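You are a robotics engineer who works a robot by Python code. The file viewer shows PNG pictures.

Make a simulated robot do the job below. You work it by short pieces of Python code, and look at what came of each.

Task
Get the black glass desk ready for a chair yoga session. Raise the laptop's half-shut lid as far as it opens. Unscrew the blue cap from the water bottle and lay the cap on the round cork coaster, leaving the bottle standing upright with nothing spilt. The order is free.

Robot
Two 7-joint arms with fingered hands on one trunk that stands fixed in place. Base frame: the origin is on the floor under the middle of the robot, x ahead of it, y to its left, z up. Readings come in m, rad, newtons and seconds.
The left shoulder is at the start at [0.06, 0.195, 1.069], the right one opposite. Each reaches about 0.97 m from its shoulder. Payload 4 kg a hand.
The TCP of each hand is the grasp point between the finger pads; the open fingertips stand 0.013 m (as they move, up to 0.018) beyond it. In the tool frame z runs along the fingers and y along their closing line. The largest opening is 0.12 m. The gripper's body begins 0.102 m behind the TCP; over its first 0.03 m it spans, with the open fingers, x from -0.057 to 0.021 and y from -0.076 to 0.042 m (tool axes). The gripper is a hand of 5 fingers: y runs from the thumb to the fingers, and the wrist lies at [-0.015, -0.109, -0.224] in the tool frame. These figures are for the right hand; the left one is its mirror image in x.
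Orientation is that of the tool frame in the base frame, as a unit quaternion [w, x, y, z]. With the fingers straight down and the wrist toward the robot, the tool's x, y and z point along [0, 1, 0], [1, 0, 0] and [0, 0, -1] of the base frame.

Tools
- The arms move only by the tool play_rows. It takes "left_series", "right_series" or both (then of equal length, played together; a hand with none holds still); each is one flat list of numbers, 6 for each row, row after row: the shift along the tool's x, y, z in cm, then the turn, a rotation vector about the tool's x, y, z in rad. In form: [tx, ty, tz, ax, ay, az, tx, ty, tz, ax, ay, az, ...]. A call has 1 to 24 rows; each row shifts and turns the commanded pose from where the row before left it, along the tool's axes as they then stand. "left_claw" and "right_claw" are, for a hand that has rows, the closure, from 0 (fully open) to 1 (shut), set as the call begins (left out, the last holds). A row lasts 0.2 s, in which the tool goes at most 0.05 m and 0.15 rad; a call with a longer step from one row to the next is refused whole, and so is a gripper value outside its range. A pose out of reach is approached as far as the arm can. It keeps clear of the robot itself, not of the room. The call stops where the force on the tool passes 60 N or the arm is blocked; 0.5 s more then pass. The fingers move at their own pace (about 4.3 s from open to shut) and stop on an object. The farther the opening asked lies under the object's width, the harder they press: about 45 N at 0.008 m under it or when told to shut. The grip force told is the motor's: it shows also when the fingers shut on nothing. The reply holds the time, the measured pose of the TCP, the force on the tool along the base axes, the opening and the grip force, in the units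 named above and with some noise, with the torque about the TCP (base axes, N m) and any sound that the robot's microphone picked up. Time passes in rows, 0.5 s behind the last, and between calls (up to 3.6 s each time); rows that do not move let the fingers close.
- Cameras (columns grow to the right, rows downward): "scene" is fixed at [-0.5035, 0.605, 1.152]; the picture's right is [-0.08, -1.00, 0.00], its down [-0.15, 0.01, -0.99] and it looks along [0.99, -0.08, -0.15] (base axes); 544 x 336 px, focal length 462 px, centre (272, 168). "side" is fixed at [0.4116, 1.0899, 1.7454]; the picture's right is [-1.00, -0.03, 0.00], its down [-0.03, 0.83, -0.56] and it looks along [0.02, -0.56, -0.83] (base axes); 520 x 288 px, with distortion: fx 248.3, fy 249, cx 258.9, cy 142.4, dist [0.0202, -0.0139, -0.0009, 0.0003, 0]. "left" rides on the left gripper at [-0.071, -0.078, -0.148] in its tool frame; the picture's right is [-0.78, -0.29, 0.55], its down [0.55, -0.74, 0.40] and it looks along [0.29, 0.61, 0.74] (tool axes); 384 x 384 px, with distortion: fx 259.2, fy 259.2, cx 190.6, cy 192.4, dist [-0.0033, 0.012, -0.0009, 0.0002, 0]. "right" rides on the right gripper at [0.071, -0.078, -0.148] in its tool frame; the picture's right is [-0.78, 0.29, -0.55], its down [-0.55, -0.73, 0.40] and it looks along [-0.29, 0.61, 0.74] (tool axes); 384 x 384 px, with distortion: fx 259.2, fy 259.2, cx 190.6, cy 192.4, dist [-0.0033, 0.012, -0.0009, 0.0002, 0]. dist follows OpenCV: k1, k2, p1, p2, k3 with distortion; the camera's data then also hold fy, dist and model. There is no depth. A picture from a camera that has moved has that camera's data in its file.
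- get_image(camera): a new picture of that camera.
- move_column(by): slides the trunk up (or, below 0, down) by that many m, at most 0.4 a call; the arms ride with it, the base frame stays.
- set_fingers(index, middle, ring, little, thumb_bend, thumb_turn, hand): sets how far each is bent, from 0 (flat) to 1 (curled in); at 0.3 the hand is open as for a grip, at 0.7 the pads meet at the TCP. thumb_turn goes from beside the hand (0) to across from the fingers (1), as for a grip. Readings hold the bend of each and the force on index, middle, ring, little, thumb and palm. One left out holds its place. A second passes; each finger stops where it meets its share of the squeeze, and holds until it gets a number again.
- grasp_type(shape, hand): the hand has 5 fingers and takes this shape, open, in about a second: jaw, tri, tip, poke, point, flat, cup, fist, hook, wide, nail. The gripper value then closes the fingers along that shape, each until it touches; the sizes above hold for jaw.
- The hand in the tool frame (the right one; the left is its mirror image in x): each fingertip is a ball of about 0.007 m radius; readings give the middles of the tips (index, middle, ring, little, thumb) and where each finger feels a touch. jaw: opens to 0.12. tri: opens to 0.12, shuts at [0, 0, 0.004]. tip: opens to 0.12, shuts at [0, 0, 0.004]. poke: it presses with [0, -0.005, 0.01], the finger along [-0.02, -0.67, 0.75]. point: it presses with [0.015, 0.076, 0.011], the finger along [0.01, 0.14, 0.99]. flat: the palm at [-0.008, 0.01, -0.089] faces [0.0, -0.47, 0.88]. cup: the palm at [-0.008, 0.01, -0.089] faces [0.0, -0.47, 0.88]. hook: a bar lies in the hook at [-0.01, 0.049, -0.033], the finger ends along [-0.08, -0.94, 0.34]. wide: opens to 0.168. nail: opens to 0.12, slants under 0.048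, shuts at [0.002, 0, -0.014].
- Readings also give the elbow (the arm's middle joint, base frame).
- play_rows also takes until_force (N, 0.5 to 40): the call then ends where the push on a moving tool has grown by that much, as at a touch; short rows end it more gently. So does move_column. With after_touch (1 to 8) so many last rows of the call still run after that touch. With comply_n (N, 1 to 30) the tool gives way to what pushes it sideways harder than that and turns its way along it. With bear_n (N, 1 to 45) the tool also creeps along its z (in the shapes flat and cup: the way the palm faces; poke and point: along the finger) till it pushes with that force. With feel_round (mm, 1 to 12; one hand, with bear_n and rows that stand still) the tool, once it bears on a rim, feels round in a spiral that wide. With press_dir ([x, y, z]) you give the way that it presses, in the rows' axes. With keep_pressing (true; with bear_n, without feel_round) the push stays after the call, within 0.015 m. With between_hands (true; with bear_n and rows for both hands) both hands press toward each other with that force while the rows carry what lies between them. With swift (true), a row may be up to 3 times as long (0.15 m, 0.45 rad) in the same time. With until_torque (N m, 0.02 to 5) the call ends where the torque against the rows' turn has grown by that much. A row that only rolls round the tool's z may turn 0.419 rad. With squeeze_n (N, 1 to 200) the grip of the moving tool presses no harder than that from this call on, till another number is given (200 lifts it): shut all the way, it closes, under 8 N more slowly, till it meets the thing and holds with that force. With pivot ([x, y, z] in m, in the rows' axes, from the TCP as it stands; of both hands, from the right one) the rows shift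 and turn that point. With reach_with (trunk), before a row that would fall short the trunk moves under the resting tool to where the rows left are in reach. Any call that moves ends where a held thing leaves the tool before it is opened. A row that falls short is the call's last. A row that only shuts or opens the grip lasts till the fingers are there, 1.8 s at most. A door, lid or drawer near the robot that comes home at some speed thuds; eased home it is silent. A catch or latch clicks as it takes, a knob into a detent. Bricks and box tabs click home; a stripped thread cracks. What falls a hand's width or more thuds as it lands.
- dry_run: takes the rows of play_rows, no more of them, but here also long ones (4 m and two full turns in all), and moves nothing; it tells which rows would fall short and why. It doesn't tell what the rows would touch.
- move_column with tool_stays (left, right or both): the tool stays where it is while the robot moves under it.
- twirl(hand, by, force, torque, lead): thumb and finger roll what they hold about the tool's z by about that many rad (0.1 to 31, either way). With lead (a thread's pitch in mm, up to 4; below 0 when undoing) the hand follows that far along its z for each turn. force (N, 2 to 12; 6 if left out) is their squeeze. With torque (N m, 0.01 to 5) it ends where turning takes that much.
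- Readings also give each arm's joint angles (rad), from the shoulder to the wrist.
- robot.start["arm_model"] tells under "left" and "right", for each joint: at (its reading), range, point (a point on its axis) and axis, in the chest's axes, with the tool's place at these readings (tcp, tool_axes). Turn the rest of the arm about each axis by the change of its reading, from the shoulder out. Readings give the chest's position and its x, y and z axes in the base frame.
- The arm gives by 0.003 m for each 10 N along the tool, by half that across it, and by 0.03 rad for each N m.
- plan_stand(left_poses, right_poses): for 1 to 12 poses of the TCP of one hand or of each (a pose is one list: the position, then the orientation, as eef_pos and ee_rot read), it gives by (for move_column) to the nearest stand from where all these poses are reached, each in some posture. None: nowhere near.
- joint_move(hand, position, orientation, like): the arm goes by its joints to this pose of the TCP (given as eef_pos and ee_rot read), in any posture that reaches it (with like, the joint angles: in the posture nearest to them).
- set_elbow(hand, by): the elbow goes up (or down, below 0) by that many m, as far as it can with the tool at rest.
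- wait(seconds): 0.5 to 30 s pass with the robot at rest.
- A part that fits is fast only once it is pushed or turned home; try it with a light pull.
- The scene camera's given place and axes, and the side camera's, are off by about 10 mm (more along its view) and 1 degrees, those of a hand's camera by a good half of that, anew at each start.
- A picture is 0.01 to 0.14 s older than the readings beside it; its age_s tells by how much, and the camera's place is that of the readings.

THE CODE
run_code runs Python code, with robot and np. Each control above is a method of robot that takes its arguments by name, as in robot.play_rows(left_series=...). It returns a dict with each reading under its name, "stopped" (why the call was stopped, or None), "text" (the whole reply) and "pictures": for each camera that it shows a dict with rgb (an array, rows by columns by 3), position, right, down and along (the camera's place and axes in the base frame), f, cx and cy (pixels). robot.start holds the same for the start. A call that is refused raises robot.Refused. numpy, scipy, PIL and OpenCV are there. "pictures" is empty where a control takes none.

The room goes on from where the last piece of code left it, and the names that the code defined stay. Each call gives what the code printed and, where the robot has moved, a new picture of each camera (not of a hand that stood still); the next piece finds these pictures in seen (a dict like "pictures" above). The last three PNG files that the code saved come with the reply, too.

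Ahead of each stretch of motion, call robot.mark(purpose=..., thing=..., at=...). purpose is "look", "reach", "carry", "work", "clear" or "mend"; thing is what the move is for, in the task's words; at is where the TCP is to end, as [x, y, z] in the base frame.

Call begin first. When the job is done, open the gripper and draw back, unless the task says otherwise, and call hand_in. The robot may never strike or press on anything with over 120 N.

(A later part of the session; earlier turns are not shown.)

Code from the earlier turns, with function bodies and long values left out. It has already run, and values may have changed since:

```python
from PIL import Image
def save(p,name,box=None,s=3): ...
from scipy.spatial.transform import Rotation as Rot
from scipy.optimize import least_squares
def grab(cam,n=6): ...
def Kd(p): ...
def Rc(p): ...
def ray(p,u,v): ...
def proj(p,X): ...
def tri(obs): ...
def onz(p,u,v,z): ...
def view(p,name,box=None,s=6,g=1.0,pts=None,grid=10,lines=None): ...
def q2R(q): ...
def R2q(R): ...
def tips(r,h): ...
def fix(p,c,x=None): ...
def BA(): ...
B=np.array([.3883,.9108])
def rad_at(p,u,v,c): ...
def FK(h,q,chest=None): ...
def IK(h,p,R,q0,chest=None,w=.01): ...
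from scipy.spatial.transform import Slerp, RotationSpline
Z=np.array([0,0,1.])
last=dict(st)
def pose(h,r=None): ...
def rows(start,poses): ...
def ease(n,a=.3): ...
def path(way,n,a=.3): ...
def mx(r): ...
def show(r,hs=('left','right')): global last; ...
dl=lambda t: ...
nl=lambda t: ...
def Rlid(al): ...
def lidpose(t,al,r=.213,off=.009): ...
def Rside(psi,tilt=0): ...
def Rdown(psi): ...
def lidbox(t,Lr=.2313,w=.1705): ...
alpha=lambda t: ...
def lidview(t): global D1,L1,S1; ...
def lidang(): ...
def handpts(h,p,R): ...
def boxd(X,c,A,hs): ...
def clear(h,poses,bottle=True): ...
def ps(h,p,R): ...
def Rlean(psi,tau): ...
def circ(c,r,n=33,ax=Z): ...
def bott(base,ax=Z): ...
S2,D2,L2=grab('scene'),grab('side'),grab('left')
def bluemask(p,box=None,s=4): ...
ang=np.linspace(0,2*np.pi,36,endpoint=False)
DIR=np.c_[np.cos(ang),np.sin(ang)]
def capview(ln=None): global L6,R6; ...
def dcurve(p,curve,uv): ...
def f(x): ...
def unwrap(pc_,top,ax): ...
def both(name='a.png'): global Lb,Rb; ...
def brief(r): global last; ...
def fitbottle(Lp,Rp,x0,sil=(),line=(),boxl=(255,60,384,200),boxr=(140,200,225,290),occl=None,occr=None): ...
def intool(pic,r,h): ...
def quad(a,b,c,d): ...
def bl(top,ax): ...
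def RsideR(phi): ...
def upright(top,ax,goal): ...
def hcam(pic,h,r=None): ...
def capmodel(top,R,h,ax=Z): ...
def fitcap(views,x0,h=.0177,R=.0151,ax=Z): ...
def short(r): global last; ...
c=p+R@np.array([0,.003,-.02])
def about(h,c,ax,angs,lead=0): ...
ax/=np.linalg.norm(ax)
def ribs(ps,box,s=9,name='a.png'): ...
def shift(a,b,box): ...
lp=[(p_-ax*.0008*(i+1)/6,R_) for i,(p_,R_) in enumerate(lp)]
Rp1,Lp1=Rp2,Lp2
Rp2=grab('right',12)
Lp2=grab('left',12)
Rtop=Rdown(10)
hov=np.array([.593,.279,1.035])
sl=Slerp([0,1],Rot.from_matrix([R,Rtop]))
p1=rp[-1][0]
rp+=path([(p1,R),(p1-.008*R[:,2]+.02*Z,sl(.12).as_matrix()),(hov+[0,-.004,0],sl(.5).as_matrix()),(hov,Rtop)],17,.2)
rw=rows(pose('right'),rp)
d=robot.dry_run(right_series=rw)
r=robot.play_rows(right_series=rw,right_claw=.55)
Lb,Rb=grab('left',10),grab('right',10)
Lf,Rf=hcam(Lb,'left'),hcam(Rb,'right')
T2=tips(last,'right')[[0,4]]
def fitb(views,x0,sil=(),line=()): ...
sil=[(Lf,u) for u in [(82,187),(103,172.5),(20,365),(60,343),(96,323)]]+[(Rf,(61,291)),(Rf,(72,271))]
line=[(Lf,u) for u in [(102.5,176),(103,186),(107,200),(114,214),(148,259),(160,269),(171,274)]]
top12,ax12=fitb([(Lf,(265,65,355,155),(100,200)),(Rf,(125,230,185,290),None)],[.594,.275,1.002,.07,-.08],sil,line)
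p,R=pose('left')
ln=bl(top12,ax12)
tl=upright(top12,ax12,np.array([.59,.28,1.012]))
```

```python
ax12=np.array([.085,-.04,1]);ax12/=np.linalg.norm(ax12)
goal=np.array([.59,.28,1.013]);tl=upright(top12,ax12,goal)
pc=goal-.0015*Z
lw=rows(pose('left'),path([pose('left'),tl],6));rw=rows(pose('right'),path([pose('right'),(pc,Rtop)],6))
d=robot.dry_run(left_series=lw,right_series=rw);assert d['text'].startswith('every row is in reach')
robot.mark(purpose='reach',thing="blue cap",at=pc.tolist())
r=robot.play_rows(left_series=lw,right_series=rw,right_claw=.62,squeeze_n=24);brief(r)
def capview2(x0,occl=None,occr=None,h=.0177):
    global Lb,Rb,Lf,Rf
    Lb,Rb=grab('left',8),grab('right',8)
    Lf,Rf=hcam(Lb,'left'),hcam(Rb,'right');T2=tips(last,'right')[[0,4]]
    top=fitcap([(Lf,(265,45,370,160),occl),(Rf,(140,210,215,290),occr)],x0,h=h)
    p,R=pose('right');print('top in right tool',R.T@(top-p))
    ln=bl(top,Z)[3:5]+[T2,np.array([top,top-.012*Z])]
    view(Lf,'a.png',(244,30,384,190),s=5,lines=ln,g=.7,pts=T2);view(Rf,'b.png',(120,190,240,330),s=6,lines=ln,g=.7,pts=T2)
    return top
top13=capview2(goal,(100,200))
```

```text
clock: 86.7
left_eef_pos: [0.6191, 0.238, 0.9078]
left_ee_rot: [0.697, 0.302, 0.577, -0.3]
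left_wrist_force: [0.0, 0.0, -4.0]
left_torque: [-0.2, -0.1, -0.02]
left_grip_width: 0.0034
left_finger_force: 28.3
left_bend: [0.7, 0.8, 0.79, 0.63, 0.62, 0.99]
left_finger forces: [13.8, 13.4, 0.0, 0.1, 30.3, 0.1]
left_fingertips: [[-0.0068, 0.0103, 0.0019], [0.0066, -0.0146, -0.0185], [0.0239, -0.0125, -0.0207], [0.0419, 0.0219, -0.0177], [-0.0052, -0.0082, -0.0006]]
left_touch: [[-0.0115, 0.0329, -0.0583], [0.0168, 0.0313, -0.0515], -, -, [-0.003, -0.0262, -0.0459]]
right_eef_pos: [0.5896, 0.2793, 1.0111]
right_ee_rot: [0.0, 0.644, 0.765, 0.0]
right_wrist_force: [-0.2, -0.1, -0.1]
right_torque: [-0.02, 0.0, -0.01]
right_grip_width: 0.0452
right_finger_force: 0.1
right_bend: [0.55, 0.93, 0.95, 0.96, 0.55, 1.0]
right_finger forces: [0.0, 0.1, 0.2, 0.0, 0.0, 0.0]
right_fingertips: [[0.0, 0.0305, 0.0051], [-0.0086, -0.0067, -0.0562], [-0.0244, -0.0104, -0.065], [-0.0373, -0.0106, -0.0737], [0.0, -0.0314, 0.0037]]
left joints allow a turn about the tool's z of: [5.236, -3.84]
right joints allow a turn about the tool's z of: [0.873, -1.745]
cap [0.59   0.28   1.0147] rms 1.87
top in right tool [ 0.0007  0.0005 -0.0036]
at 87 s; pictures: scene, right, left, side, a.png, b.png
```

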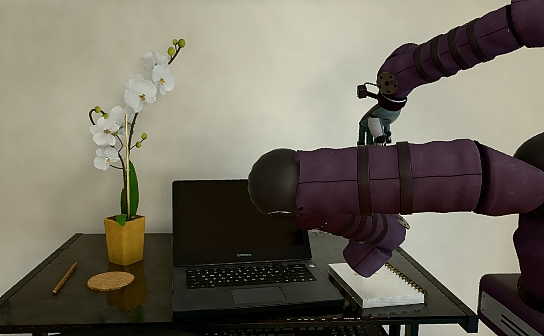

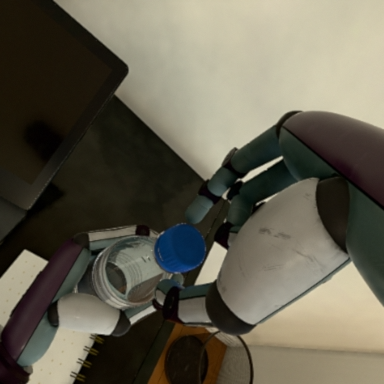

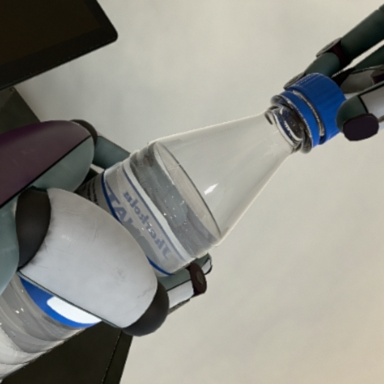

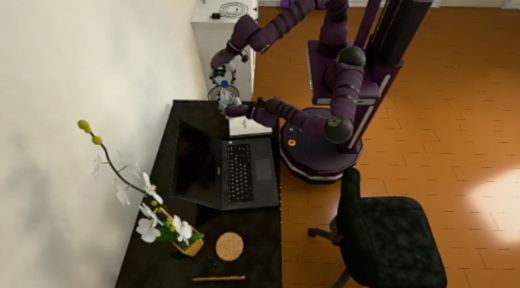

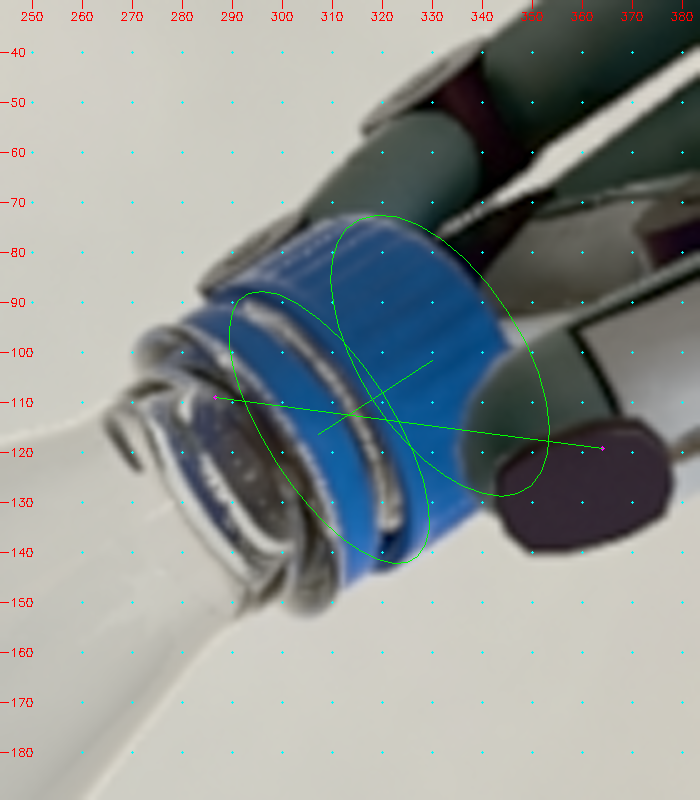

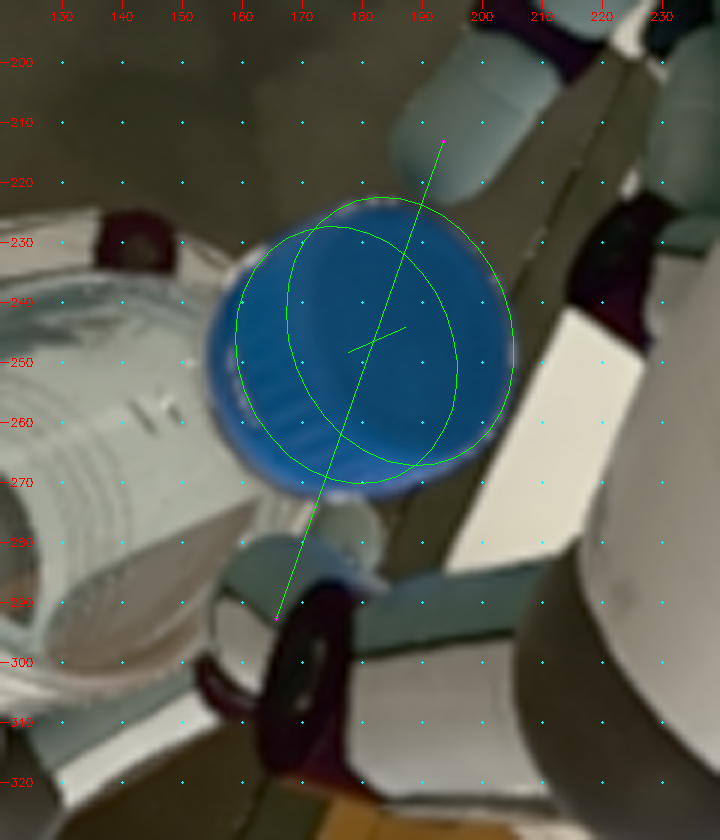

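```python
robot.mark(purpose='work',thing="blue cap",at=(pc+.004*Z).tolist())
La,Ra2=Lb,Rb
r=robot.twirl(hand='right',by=-3.2,force=8,lead=-2.7);brief(r)
Lb,Rb=grab('left'),grab('right');quad(La,Ra2,Lb,Rb)
```

```text
clock: 113.7
left_eef_pos: [0.6196, 0.2373, 0.91]
left_ee_rot: [0.697, 0.302, 0.577, -0.3]
left_wrist_force: [1.2, -0.6, -3.6]
left_mean force: [-0.07, -0.14, -4.75]
left_torque: [-0.16, -0.13, -0.01]
left_grip_width: 0.0035
left_finger_force: 29.1
left_bend: [0.7, 0.8, 0.79, 0.63, 0.62, 0.99]
left_finger forces: [13.8, 13.7, 0.0, 0.0, 30.6, 0.1]
left_fingertips: [[-0.0068, 0.0103, 0.0019], [0.0067, -0.0164, -0.0179], [0.0239, -0.0125, -0.0207], [0.0419, 0.0219, -0.0177], [-0.0061, -0.0081, -0.0007]]
left_touch: [[-0.0118, 0.0327, -0.0577], [0.0157, 0.0313, -0.052], -, -, [-0.0032, -0.0272, -0.0465]]
right_eef_pos: [0.5891, 0.2808, 1.0125]
right_ee_rot: [0.001, 0.145, 0.989, 0.004]
right_wrist_force: [0.7, -0.4, 0.3]
right_mean force: [0.22, 0.39, 0.43]
right_torque: [0.0, 0.01, 0.02]
right_grip_width: 0.0349
right_finger_force: 0.1
right_bend: [0.57, 0.93, 0.95, 0.96, 0.58, 1.0]
right_finger forces: [0.1, 0.1, 0.0, 0.1, 0.0, 0.0]
right_fingertips: [[0.0012, 0.0259, 0.0053], [-0.0072, -0.0083, -0.0564], [-0.0245, -0.0097, -0.0665], [-0.0377, -0.01, -0.0744], [0.0001, -0.026, 0.004]]
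fingers rolled: -3.194
strokes: 3
at 114 s; pictures: scene, right, side, a.png
```

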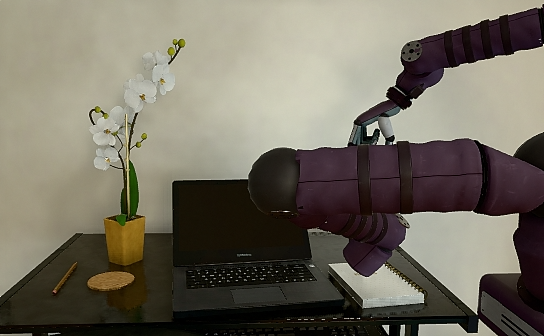

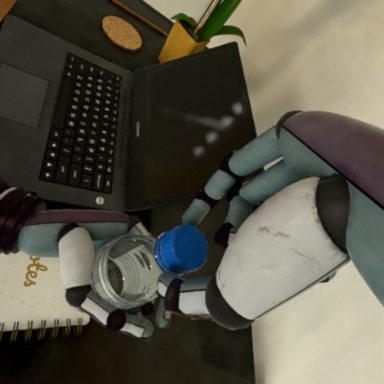

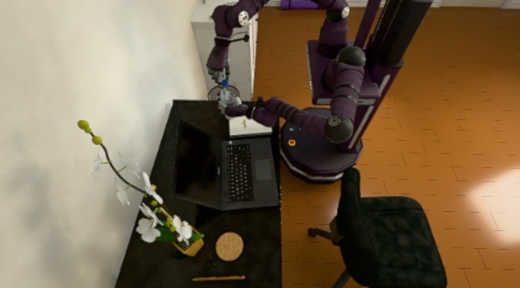

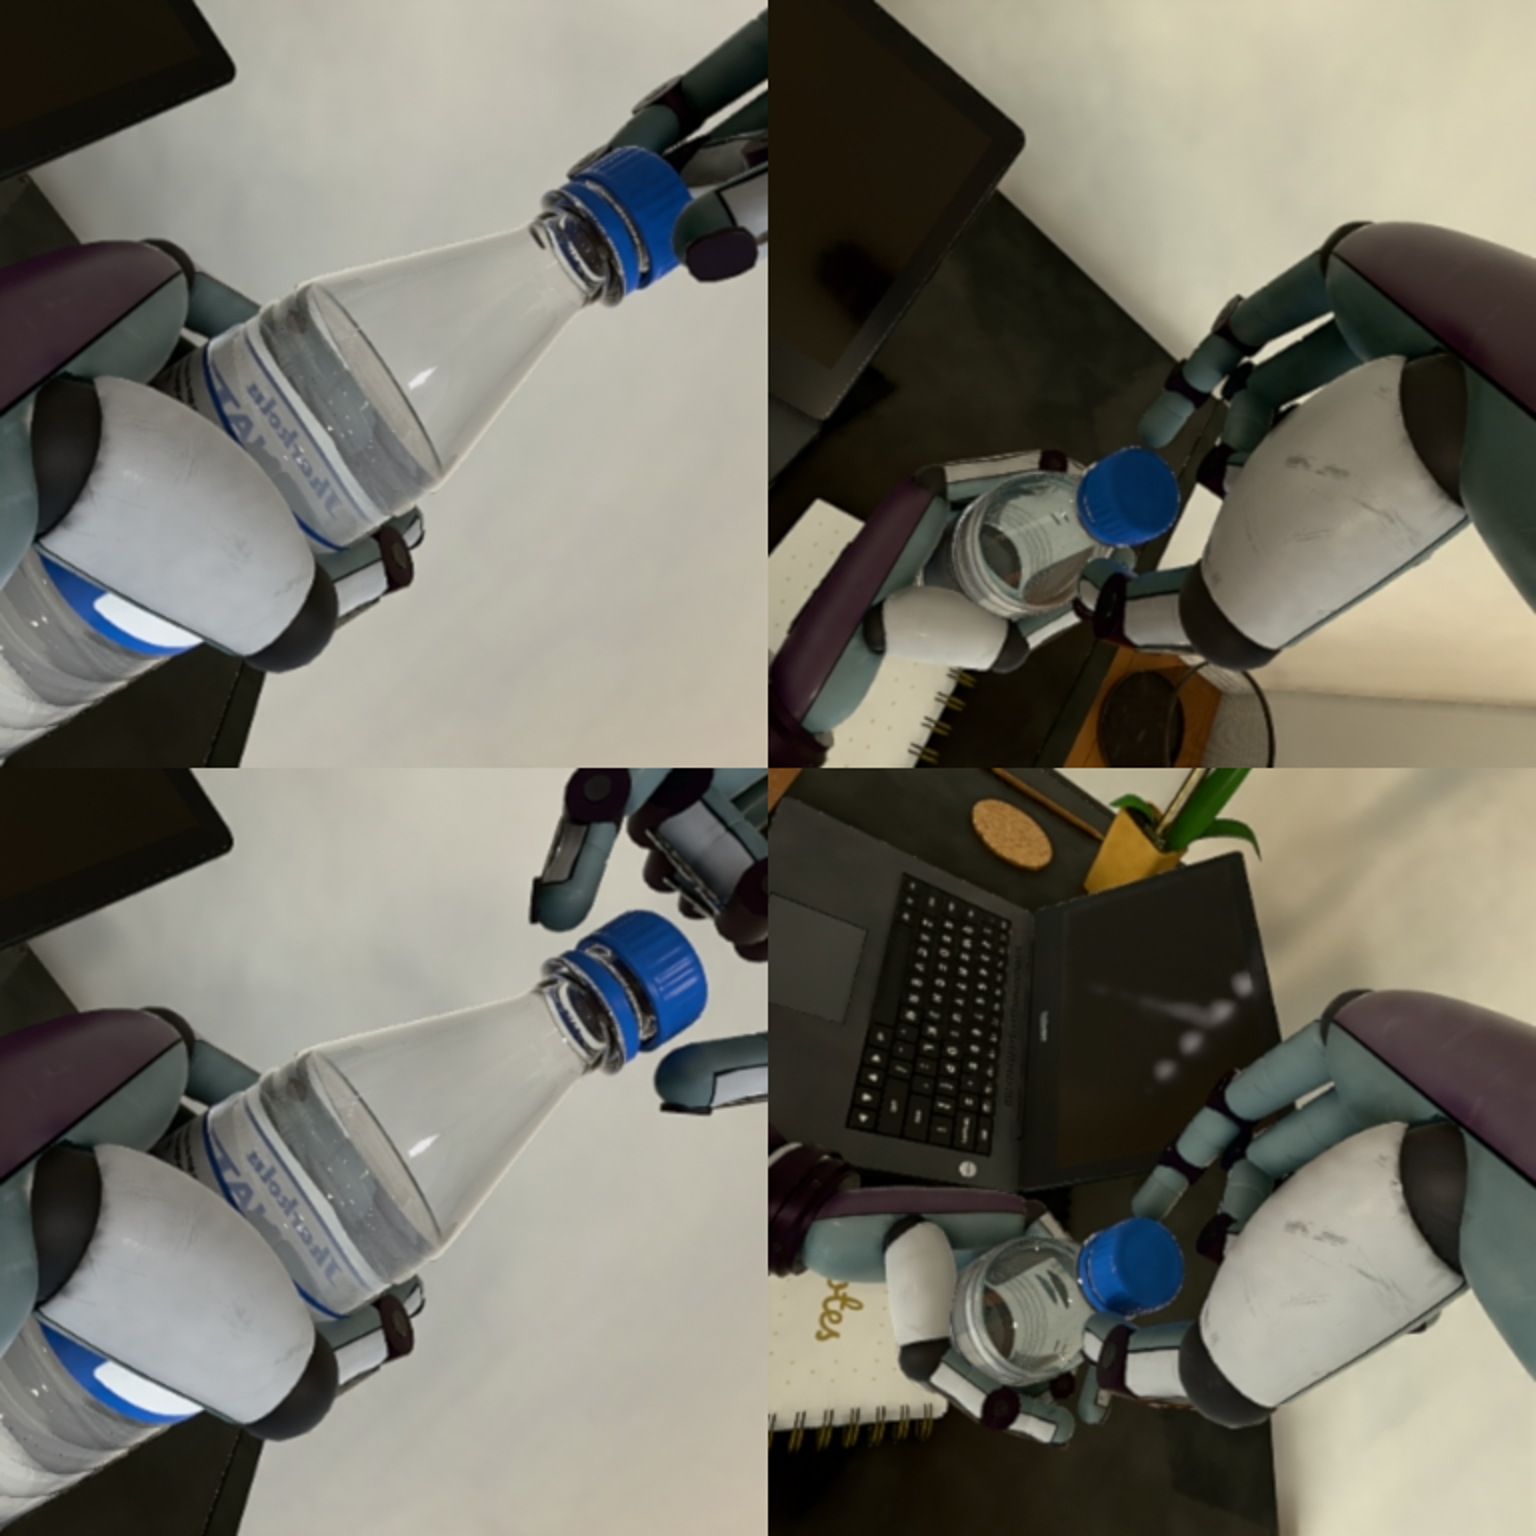

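```python
p,R=pose('right')
Lf,Rf=hcam(Lb,'left'),hcam(Rb,'right')
top=fitcap([(Lf,(265,45,370,160),(100,200)),(Rf,(140,210,215,290),(100,200))],goal+.002*Z,h=.019);print(R.T@(top-p))
tg=np.array([top[0],top[1],top[2]-.0028]);print(tg-p)
assert np.linalg.norm(tg-p)<.004
rw=rows((p,R),path([(p,R),(tg,Rdown(-5))],8));print(mx(rw))
rw=rows((p,R),path([(p,R),(tg,Rdown(-5))],12,.25));print(mx(rw))
d=robot.dry_run(right_series=rw);assert d['text'].startswith('every row is in reach')
robot.mark(purpose='work',thing="blue cap",at=(tg+.004*Z).tolist())
r=robot.play_rows(right_series=rw,right_claw=.66);short(r)
La,Ra2=Lb,Rb
r=robot.twirl(hand='right',by=-9.5,force=8,lead=-2.7);brief(r)
Lb,Rb=grab('left'),grab('right');quad(La,Ra2,Lb,Rb)
```

```text
cap [0.5896 0.2804 1.0181] rms 0.8
[-0.0006 -0.0002 -0.0056]
[ 0.0005 -0.0004  0.0028]
(np.float64(0.05), np.float64(0.219), 8)
(np.float64(0.03), np.float64(0.139), 12)
R [0.5889, 0.2801, 1.0161] F [-0.3, -0.7, -0.1] T [-0.03, 0.03, 0.0] w 0.0383 [0.0, 0.0, 0.0, 0.0, 0.0, 0.1] [[0.0012, 0.0284, 0.0043], [0.0001, -0.0274, 0.0042]] None
L F [0.0, -0.3, -4.5] T [-0.14, -0.15, 0.02] [13.7, 13.6, 0.0, 0.0, 30.4, 0.0] None []
clock: 131.7
left_eef_pos: [0.6196, 0.2373, 0.91]
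left_ee_rot: [0.697, 0.302, 0.577, -0.301]
left_wrist_force: [0.5, 0.4, -3.8]
left_torque: [-0.16, -0.2, -0.01]
left_grip_width: 0.0035
left_finger_force: 29.3
left_bend: [0.7, 0.8, 0.79, 0.63, 0.62, 0.99]
left_finger forces: [13.6, 13.7, 0.0, 0.0, 30.8, 0.1]
left_fingertips: [[-0.0068, 0.0103, 0.0019], [0.0067, -0.0164, -0.0179], [0.0239, -0.0125, -0.0207], [0.0419, 0.0219, -0.0177], [-0.0061, -0.0081, -0.0007]]
left_touch: [[-0.0119, 0.0333, -0.0581], [0.0153, 0.0325, -0.0527], -, -, [-0.0032, -0.0272, -0.0456]]
right_eef_pos: [0.5893, 0.2801, 1.0218]
right_ee_rot: [0.0, 0.045, 0.999, 0.0]
right_wrist_force: [1.3, -0.2, -0.1]
right_torque: [0.0, 0.02, 0.0]
right_grip_width: 0.0264
right_finger_force: 8.0
right_bend: [0.62, 1.0, 1.0, 1.0, 0.6, 1.0]
right_finger forces: [7.2, 0.0, 0.0, 0.1, 7.3, 0.0]
right_fingertips: [[0.0002, 0.0191, 0.0049], [-0.0087, -0.0054, -0.071], [-0.0239, -0.0066, -0.0795], [-0.0377, -0.0075, -0.0845], [-0.0002, -0.0221, 0.0031]]
right_touch: [[-0.0013, 0.0152, 0.004], -, -, -, [0.0019, -0.0161, 0.0027]]
fingers rolled: -2.618
strokes: 3
stopped: it has come off its thread and is still held
at 132 s; pictures: scene, right, side, a.png
```

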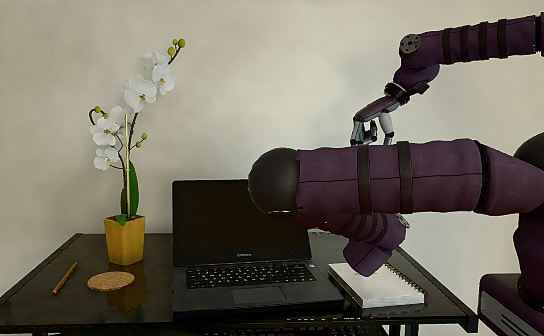

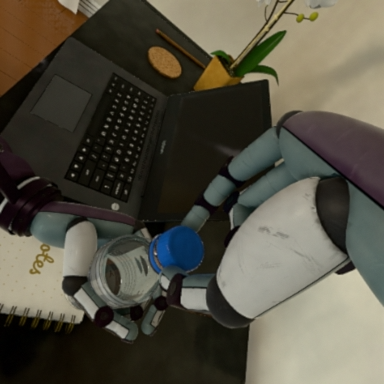

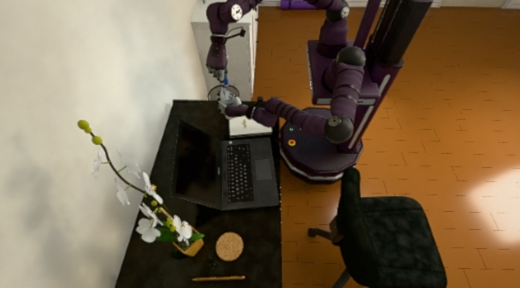

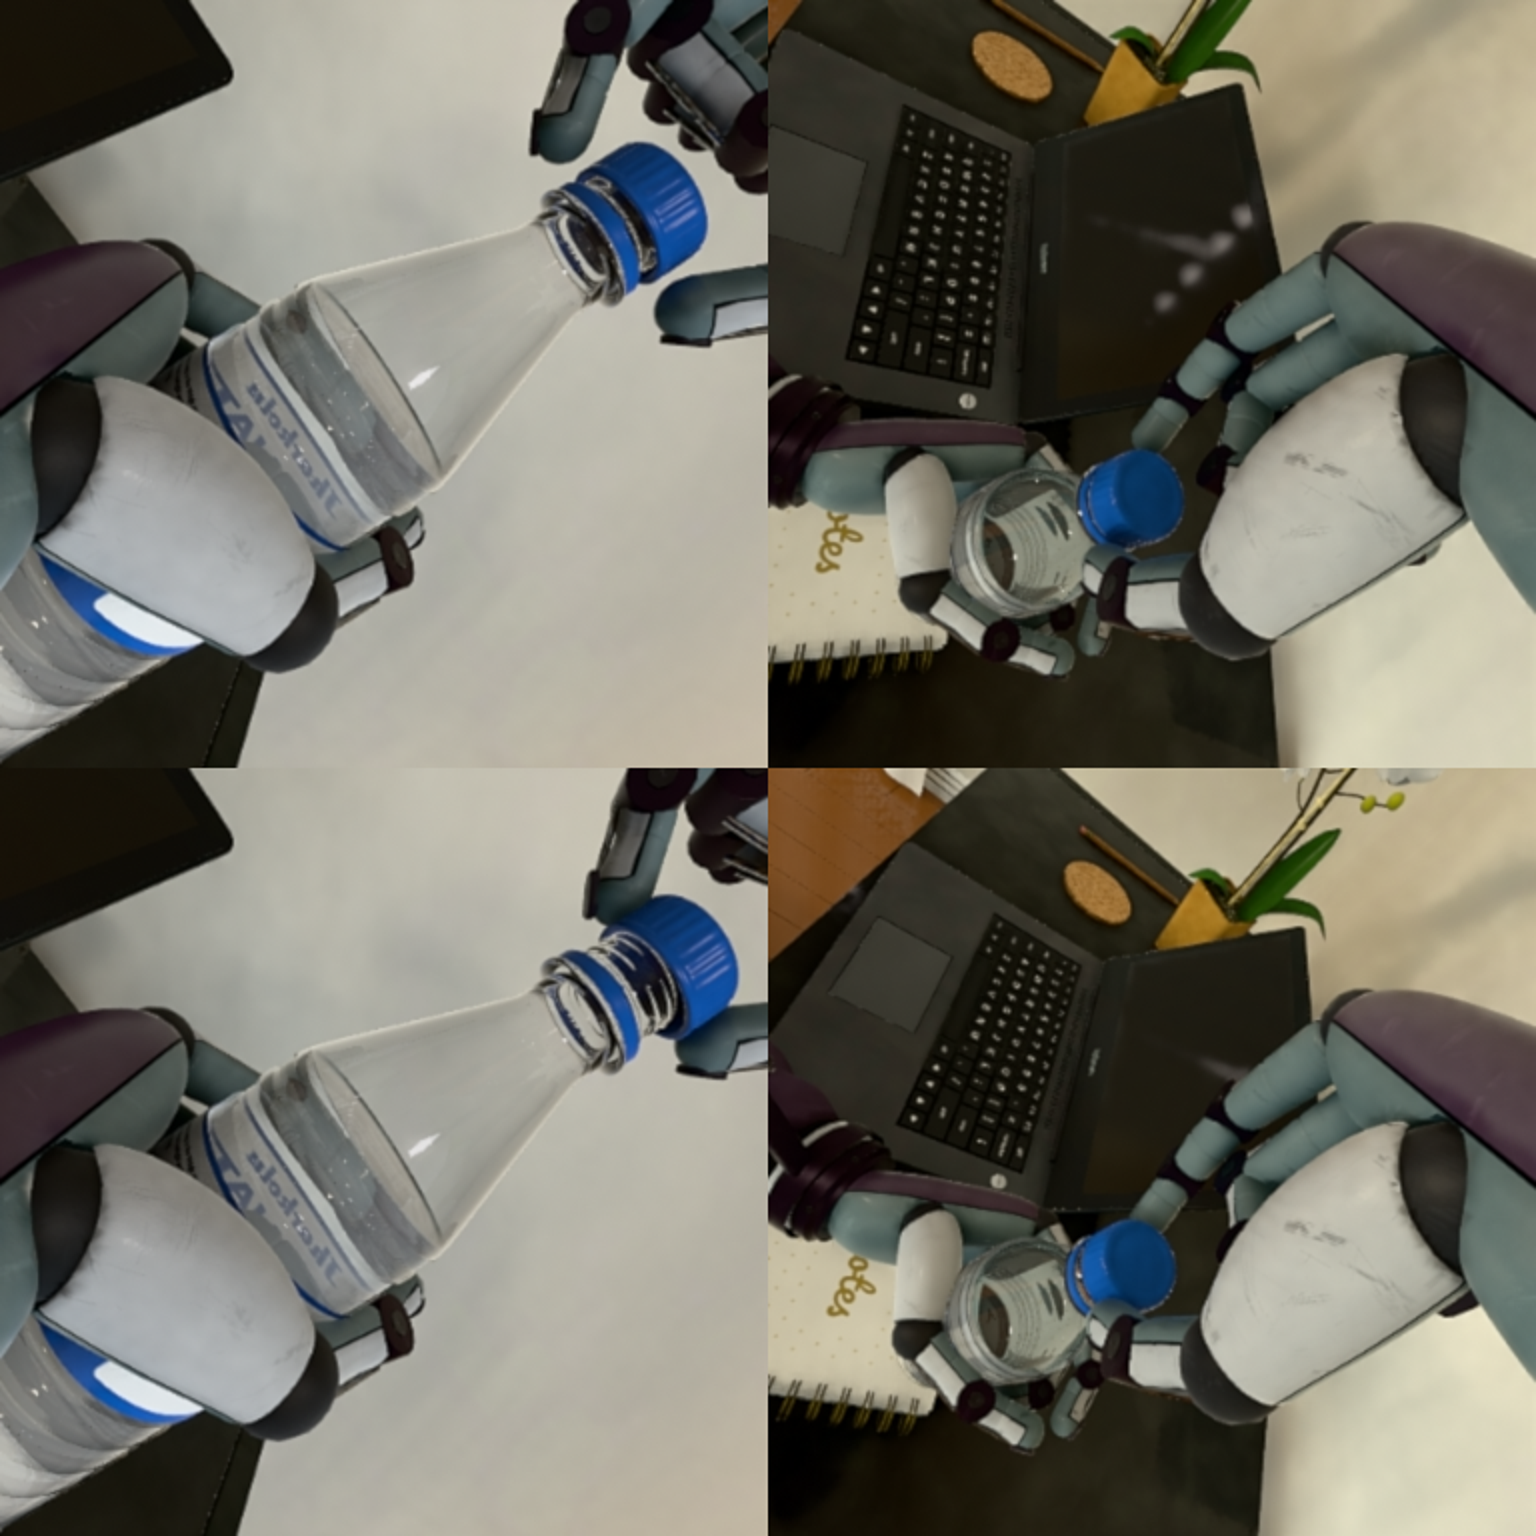

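```python
p,R=pose('right')
robot.mark(purpose='carry',thing="blue cap",at=(p+.025*Z).tolist())
r=robot.play_rows(right_series=rows((p,R),path([(p,R),(p+.025*Z,R)],7,.45)));short(r)
Lb,Rb=grab('left',8),grab('right',8)
Lf,Rf=hcam(Lb,'left'),hcam(Rb,'right');T2=tips(last,'right')[[0,4]]
p,R=pose('right');top=p+R@np.array([.0015,-.001,-.0025]);ln=bl(top,Z)[3:5]
view(Lf,'a.png',(224,0,384,190),s=4,lines=ln,g=.7,pts=T2);view(Rf,'b.png',(120,190,240,330),s=6,lines=ln,g=.7,pts=T2)
p,R=pose('left');topT=R.T@(np.array([.5896,.2804,1.016])-p);axT=np.array([-.9865,.071,.148]);axT/=np.linalg.norm(axT)
print(topT,R@axT)
Image.fromarray(np.vstack([unwrap(fix(L2,'left'),np.r_[B,.96],Z),unwrap(Lf,p+R@topT,R@axT)])).save('c.png')
```

```text
R [0.5892, 0.2799, 1.0467] F [0.4, -0.6, 0.4] T [0.01, 0.0, -0.03] w 0.0236 [21.8, 0.0, 0.0, 0.0, 21.7, 0.0] [[-0.0016, 0.018, 0.0043], [-0.0003, -0.0213, 0.0041]] [[-0.001, 0.0137, 0.0039], None, None, None, [-0.0003, -0.0161, 0.0029]]
L F [-0.2, -0.1, -2.9] T [-0.19, -0.18, -0.02] [13.8, 13.7, 0.0, 0.0, 30.7, 0.1] None []
[-0.1121  0.0123 -0.0356] [-0.0047  0.0019  1.    ]
at 133 s; pictures: scene, right, side, a.png, b.png, c.png
```

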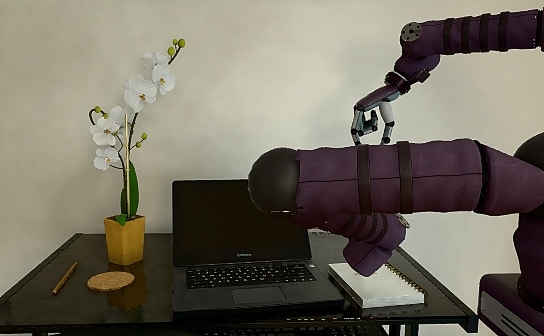

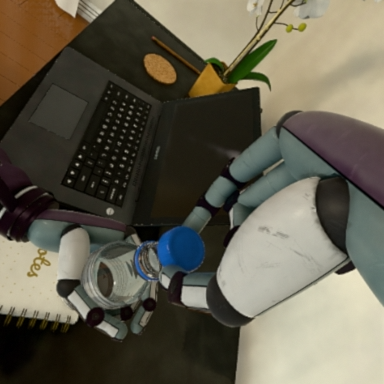

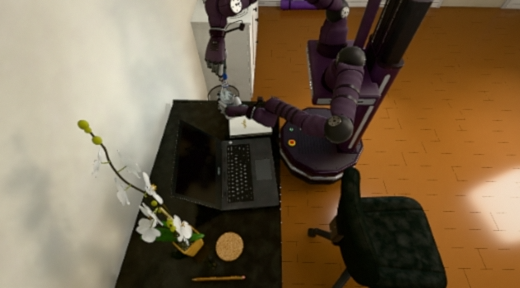

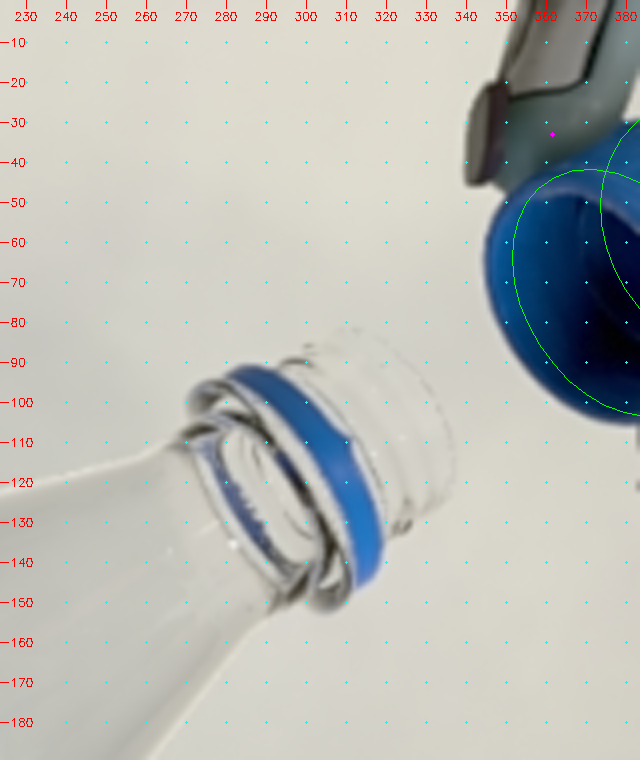

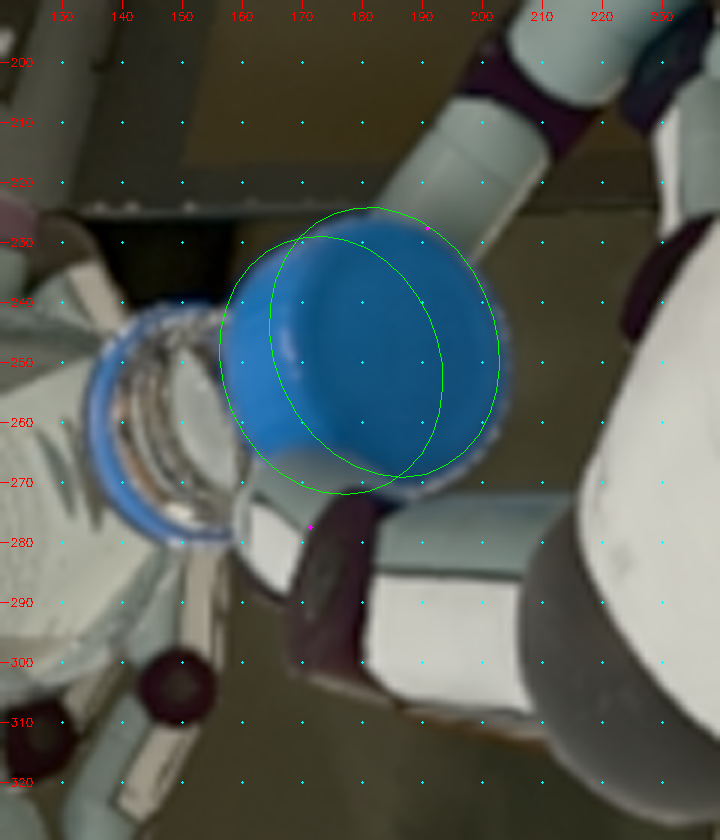

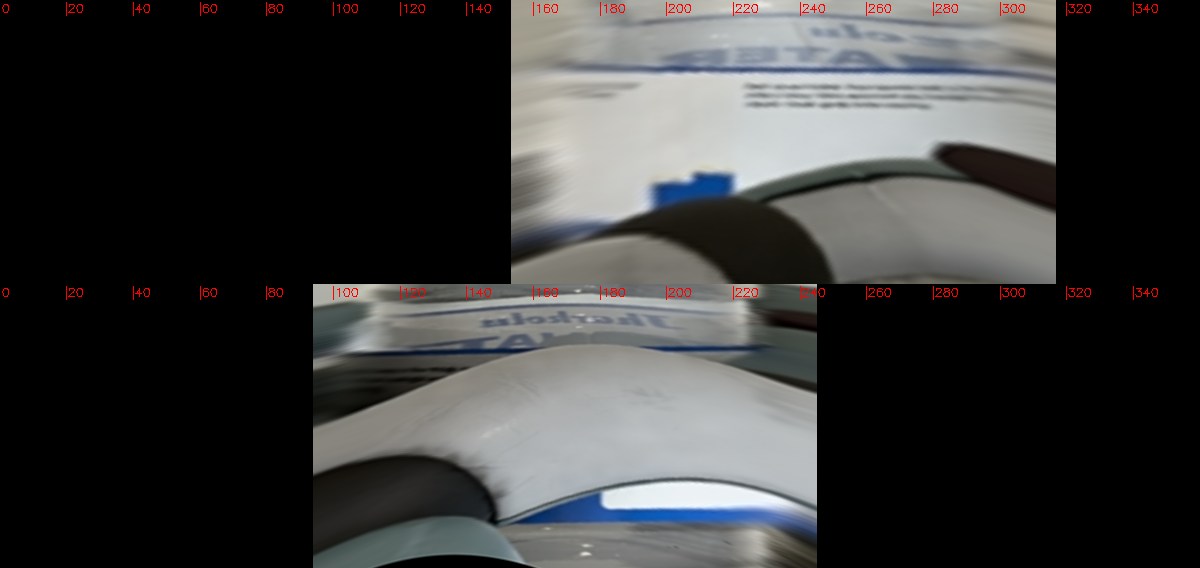

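```python
pl,Rl=pose('left');baseT=topT-.216*axT
def Rz(a): return Rot.from_rotvec([0,0,np.radians(a)]).as_matrix()
def bpose(base,yaw): R=Rz(yaw)@Rl;return np.array(base)-R@baseT,R
b0=pl+Rl@baseT;print('base now',b0,'heading',np.degrees(np.arctan2(Rl[1,2],Rl[0,2])))
YAW=62;Bn=np.array([.398,.909])
wayL=[(pl,Rl),bpose([.53,.42,.812],16),bpose([.46,.66,.81],42),bpose([.41,.86,.795],59),bpose([*Bn,.762],YAW)]
lp=path(wayL,24,.3);place=bpose([*Bn,.745],YAW)
print(clear('left',lp,False));print(clear('left',[place],False),handpts('left',*place)[0][-3:])
lw=rows(pose('left'),lp);print(mx(lw))
print(robot.dry_run(left_series=rows(pose('left'),wayL[1:]+[place]))['text'].split('\n')[0])
K=np.array([.665,.275]);Rk=Rdown(38)
print(robot.dry_run(right_series=rows(pose('right'),[(np.r_[K,1.04],Rk)]))['text'].split('\n')[0],ps('right',[*K,.755],Rk))
q=np.array(last['left_joint angles'])
for p_,R_ in lp+[place]: q,er=IK('left',p_,R_,q)
print(q,er,FK('left',q)[2])
```

```text
base now [0.5906 0.28   0.8   ] heading -50.83723864100818
{'lid': 0.049, 'base': 0.037, 'desk': 0.04, 'nb': 0.024, 'chair': 0.061, 'pot': 0.095, 'flower': 0.128}
{'lid': 0.161, 'base': 0.044, 'desk': 0.026, 'nb': 0.345, 'chair': 0.061, 'pot': 0.137, 'flower': 0.181} [[0.2844 0.7967 0.805 ]
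 [0.2564 0.7668 0.7981]
 [0.3122 0.8028 0.8967]]
(np.float64(3.89), np.float64(0.065), 24)
every row is in reach
every row is in reach by: -0.1
[-1.4479 -1.3512 -2.07    1.1726 -0.9931 -0.7838  1.1906] 2.876233129492982e-05 [[0.0611 0.1383 0.9124]
 [0.0611 0.1952 1.0686]
 [0.0484 0.2992 1.0552]
 [0.0514 0.5435 1.0047]
 [0.1189 0.6244 0.949 ]
 [0.2565 0.7673 0.7982]
 [0.3022 0.8191 0.8098]]
at 133 s; pictures: scene, side
```

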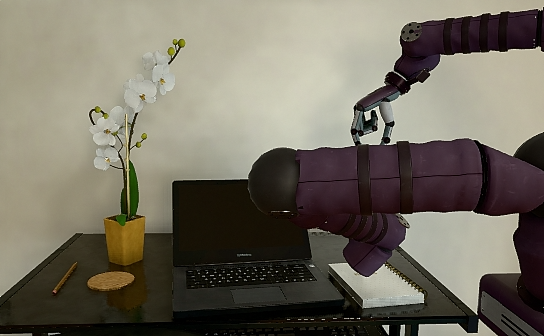

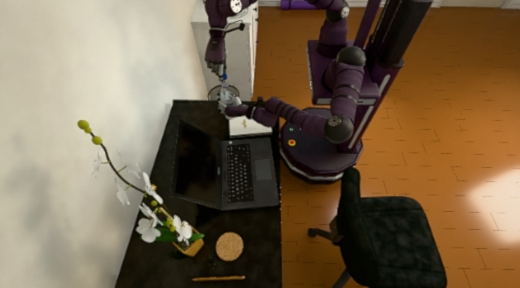

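```python
K=np.array([.655,.275])
p,R=pose('right');mid=(np.array([.64,.275,1.045]),Rdown(50))
robot.mark(purpose='carry',thing="blue cap",at=[*K,.757])
r=robot.play_rows(right_series=rows((p,R),path([(p,R),mid],7)),squeeze_n=11);short(r)
assert r['stopped'] is None and r['right_finger forces'][0]>4
rp=path([pose('right'),(np.r_[K,1.035],Rk)],7)
rp+=path([rp[-1],(np.r_[K,.775],Rk)],17)
lw,rw=rows(pose('left'),lp),rows(pose('right'),rp);print(mx(lw),mx(rw))
dm=[]
for (a,A),(b,Bq) in zip(lp,rp):
    X,rx=handpts('left',a,A);Y,ry=handpts('right',b,Bq);X=np.vstack([X,a+A@topT]);rx=np.r_[rx,.02]
    dm.append((np.linalg.norm(X[:,None]-Y[None],axis=2)-rx[:,None]-ry[None]).min())
print(np.round(dm,3))
d=robot.dry_run(left_series=lw,right_series=rw);print(d['text'].split('\n')[0])
d2=robot.dry_run(left_series=rows(pose('left'),lp[1::2]+[place]),right_series=rows(pose('right'),rp[1::2]+[(np.r_[K,.753],Rk)]));print(d2['text'].split('\n')[0])
if d['text'].startswith('every') and d2['text'].startswith('every') and min(dm[7:])>.02:
    robot.mark(purpose='carry',thing="water bottle",at=place[0].tolist())
    r=robot.play_rows(left_series=lw,right_series=rw);show(r)
    Lb,Rb,Sb,Db=grab('left'),grab('right'),fix(grab('scene'),'scene'),fix(grab('side'),'side')
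    p,R=pose('left');ln=bott(p+R@baseT,R@axT)[:3]+[circ(p+R@(topT-.0177*axT),.015)];print(p+R@baseT,R@axT)
    view(hcam(Lb,'left'),'a.png',s=2.5,lines=ln,grid=0,g=.7);view(Sb,'b.png',(20,170,220,336),s=5,lines=ln,g=.7);view(Db,'c.png',(220,180,360,288),s=7,lines=ln,g=.7)
```

```text
R [0.6403, 0.276, 1.0456] F [1.1, 0.9, -0.6] T [0.02, 0.03, -0.01] w 0.0242 [10.4, 0.1, 0.0, 0.1, 10.5, 0.0] [[-0.0003, 0.0191, 0.0054], [-0.0003, -0.0213, 0.0041]] [[0.0, 0.0148, 0.0051], None, None, None, [0.0001, -0.0166, 0.004]]
L F [0.4, -0.7, -4.1] T [-0.18, -0.11, -0.03] [13.8, 13.7, 0.1, 0.0, 30.8, 0.1] None []
(np.float64(3.89), np.float64(0.065), 24) (np.float64(1.96), np.float64(0.039), 24)
[0.034 0.042 0.058 0.08  0.104 0.129 0.149 0.172 0.196 0.217 0.235 0.257 0.283 0.312 0.339 0.368 0.4   0.429 0.444 0.457 0.471 0.482 0.489 0.491]
every row is in reach
every row is in reach
clock: 140.9
left_eef_pos: [0.45, 0.915, 0.872]
left_ee_rot: [0.752, -0.039, 0.649, 0.103]
left_wrist_force: [0.0, -0.2, -3.9]
left_torque: [0.06, -0.21, 0.01]
left_grip_width: 0.0035
left_finger_force: 28.8
left_shape: fingers
left_bend: [0.7, 0.8, 0.79, 0.63, 0.62, 0.99]
left_finger forces: [13.7, 13.7, 0.0, 0.0, 30.7, 0.0]
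left_fingertips: [[-0.0068, 0.0103, 0.0019], [0.0067, -0.0164, -0.0179], [0.0239, -0.0125, -0.0207], [0.0419, 0.0219, -0.0177], [-0.0061, -0.0081, -0.0007]]
left_touch: [[-0.0123, 0.0332, -0.0583], [0.0162, 0.0318, -0.0519], -, -, [-0.0034, -0.0271, -0.0458]]
left_joint angles: [-1.426, -1.307, -2.054, 1.229, -0.948, -0.782, 1.154]
left_elbow: [0.0441, 0.5442, 1.0208]
right_eef_pos: [0.6531, 0.274, 0.7747]
right_ee_rot: [-0.002, 0.439, 0.899, -0.001]
right_wrist_force: [-0.2, 0.4, 0.3]
right_torque: [0.01, 0.01, 0.01]
right_grip_width: 0.0243
right_finger_force: 11.0
right_shape: tip
right_bend: [0.62, 1.0, 1.0, 1.0, 0.61, 1.0]
right_finger forces: [10.1, 0.1, 0.1, 0.0, 10.1, 0.0]
right_fingertips: [[-0.0005, 0.0192, 0.0044], [-0.0084, -0.005, -0.0702], [-0.0251, -0.0061, -0.0791], [-0.0377, -0.0075, -0.0845], [-0.0003, -0.0213, 0.0041]]
right_touch: [[-0.0013, 0.0151, 0.0055], -, -, -, [0.0017, -0.0158, 0.0032]]
right_joint angles: [-0.808, 1.377, -0.236, 1.129, -0.267, 0.244, 0.305]
right_elbow: [0.3109, 0.0301, 1.1836]
left joints allow a turn about the tool's z of: [0.524, -1.92]
right joints allow a turn about the tool's z of: [1.222, -0.873]
trunk travel left (down, up): [-0.491, 0.099]
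chest position: [0.0007, 0.0041, 1.0683]
[0.3988 0.9096 0.7619] [-0.0047 -0.0052  1.    ]
at 141 s; pictures: scene, right, left, side, a.png, b.png, c.png
```

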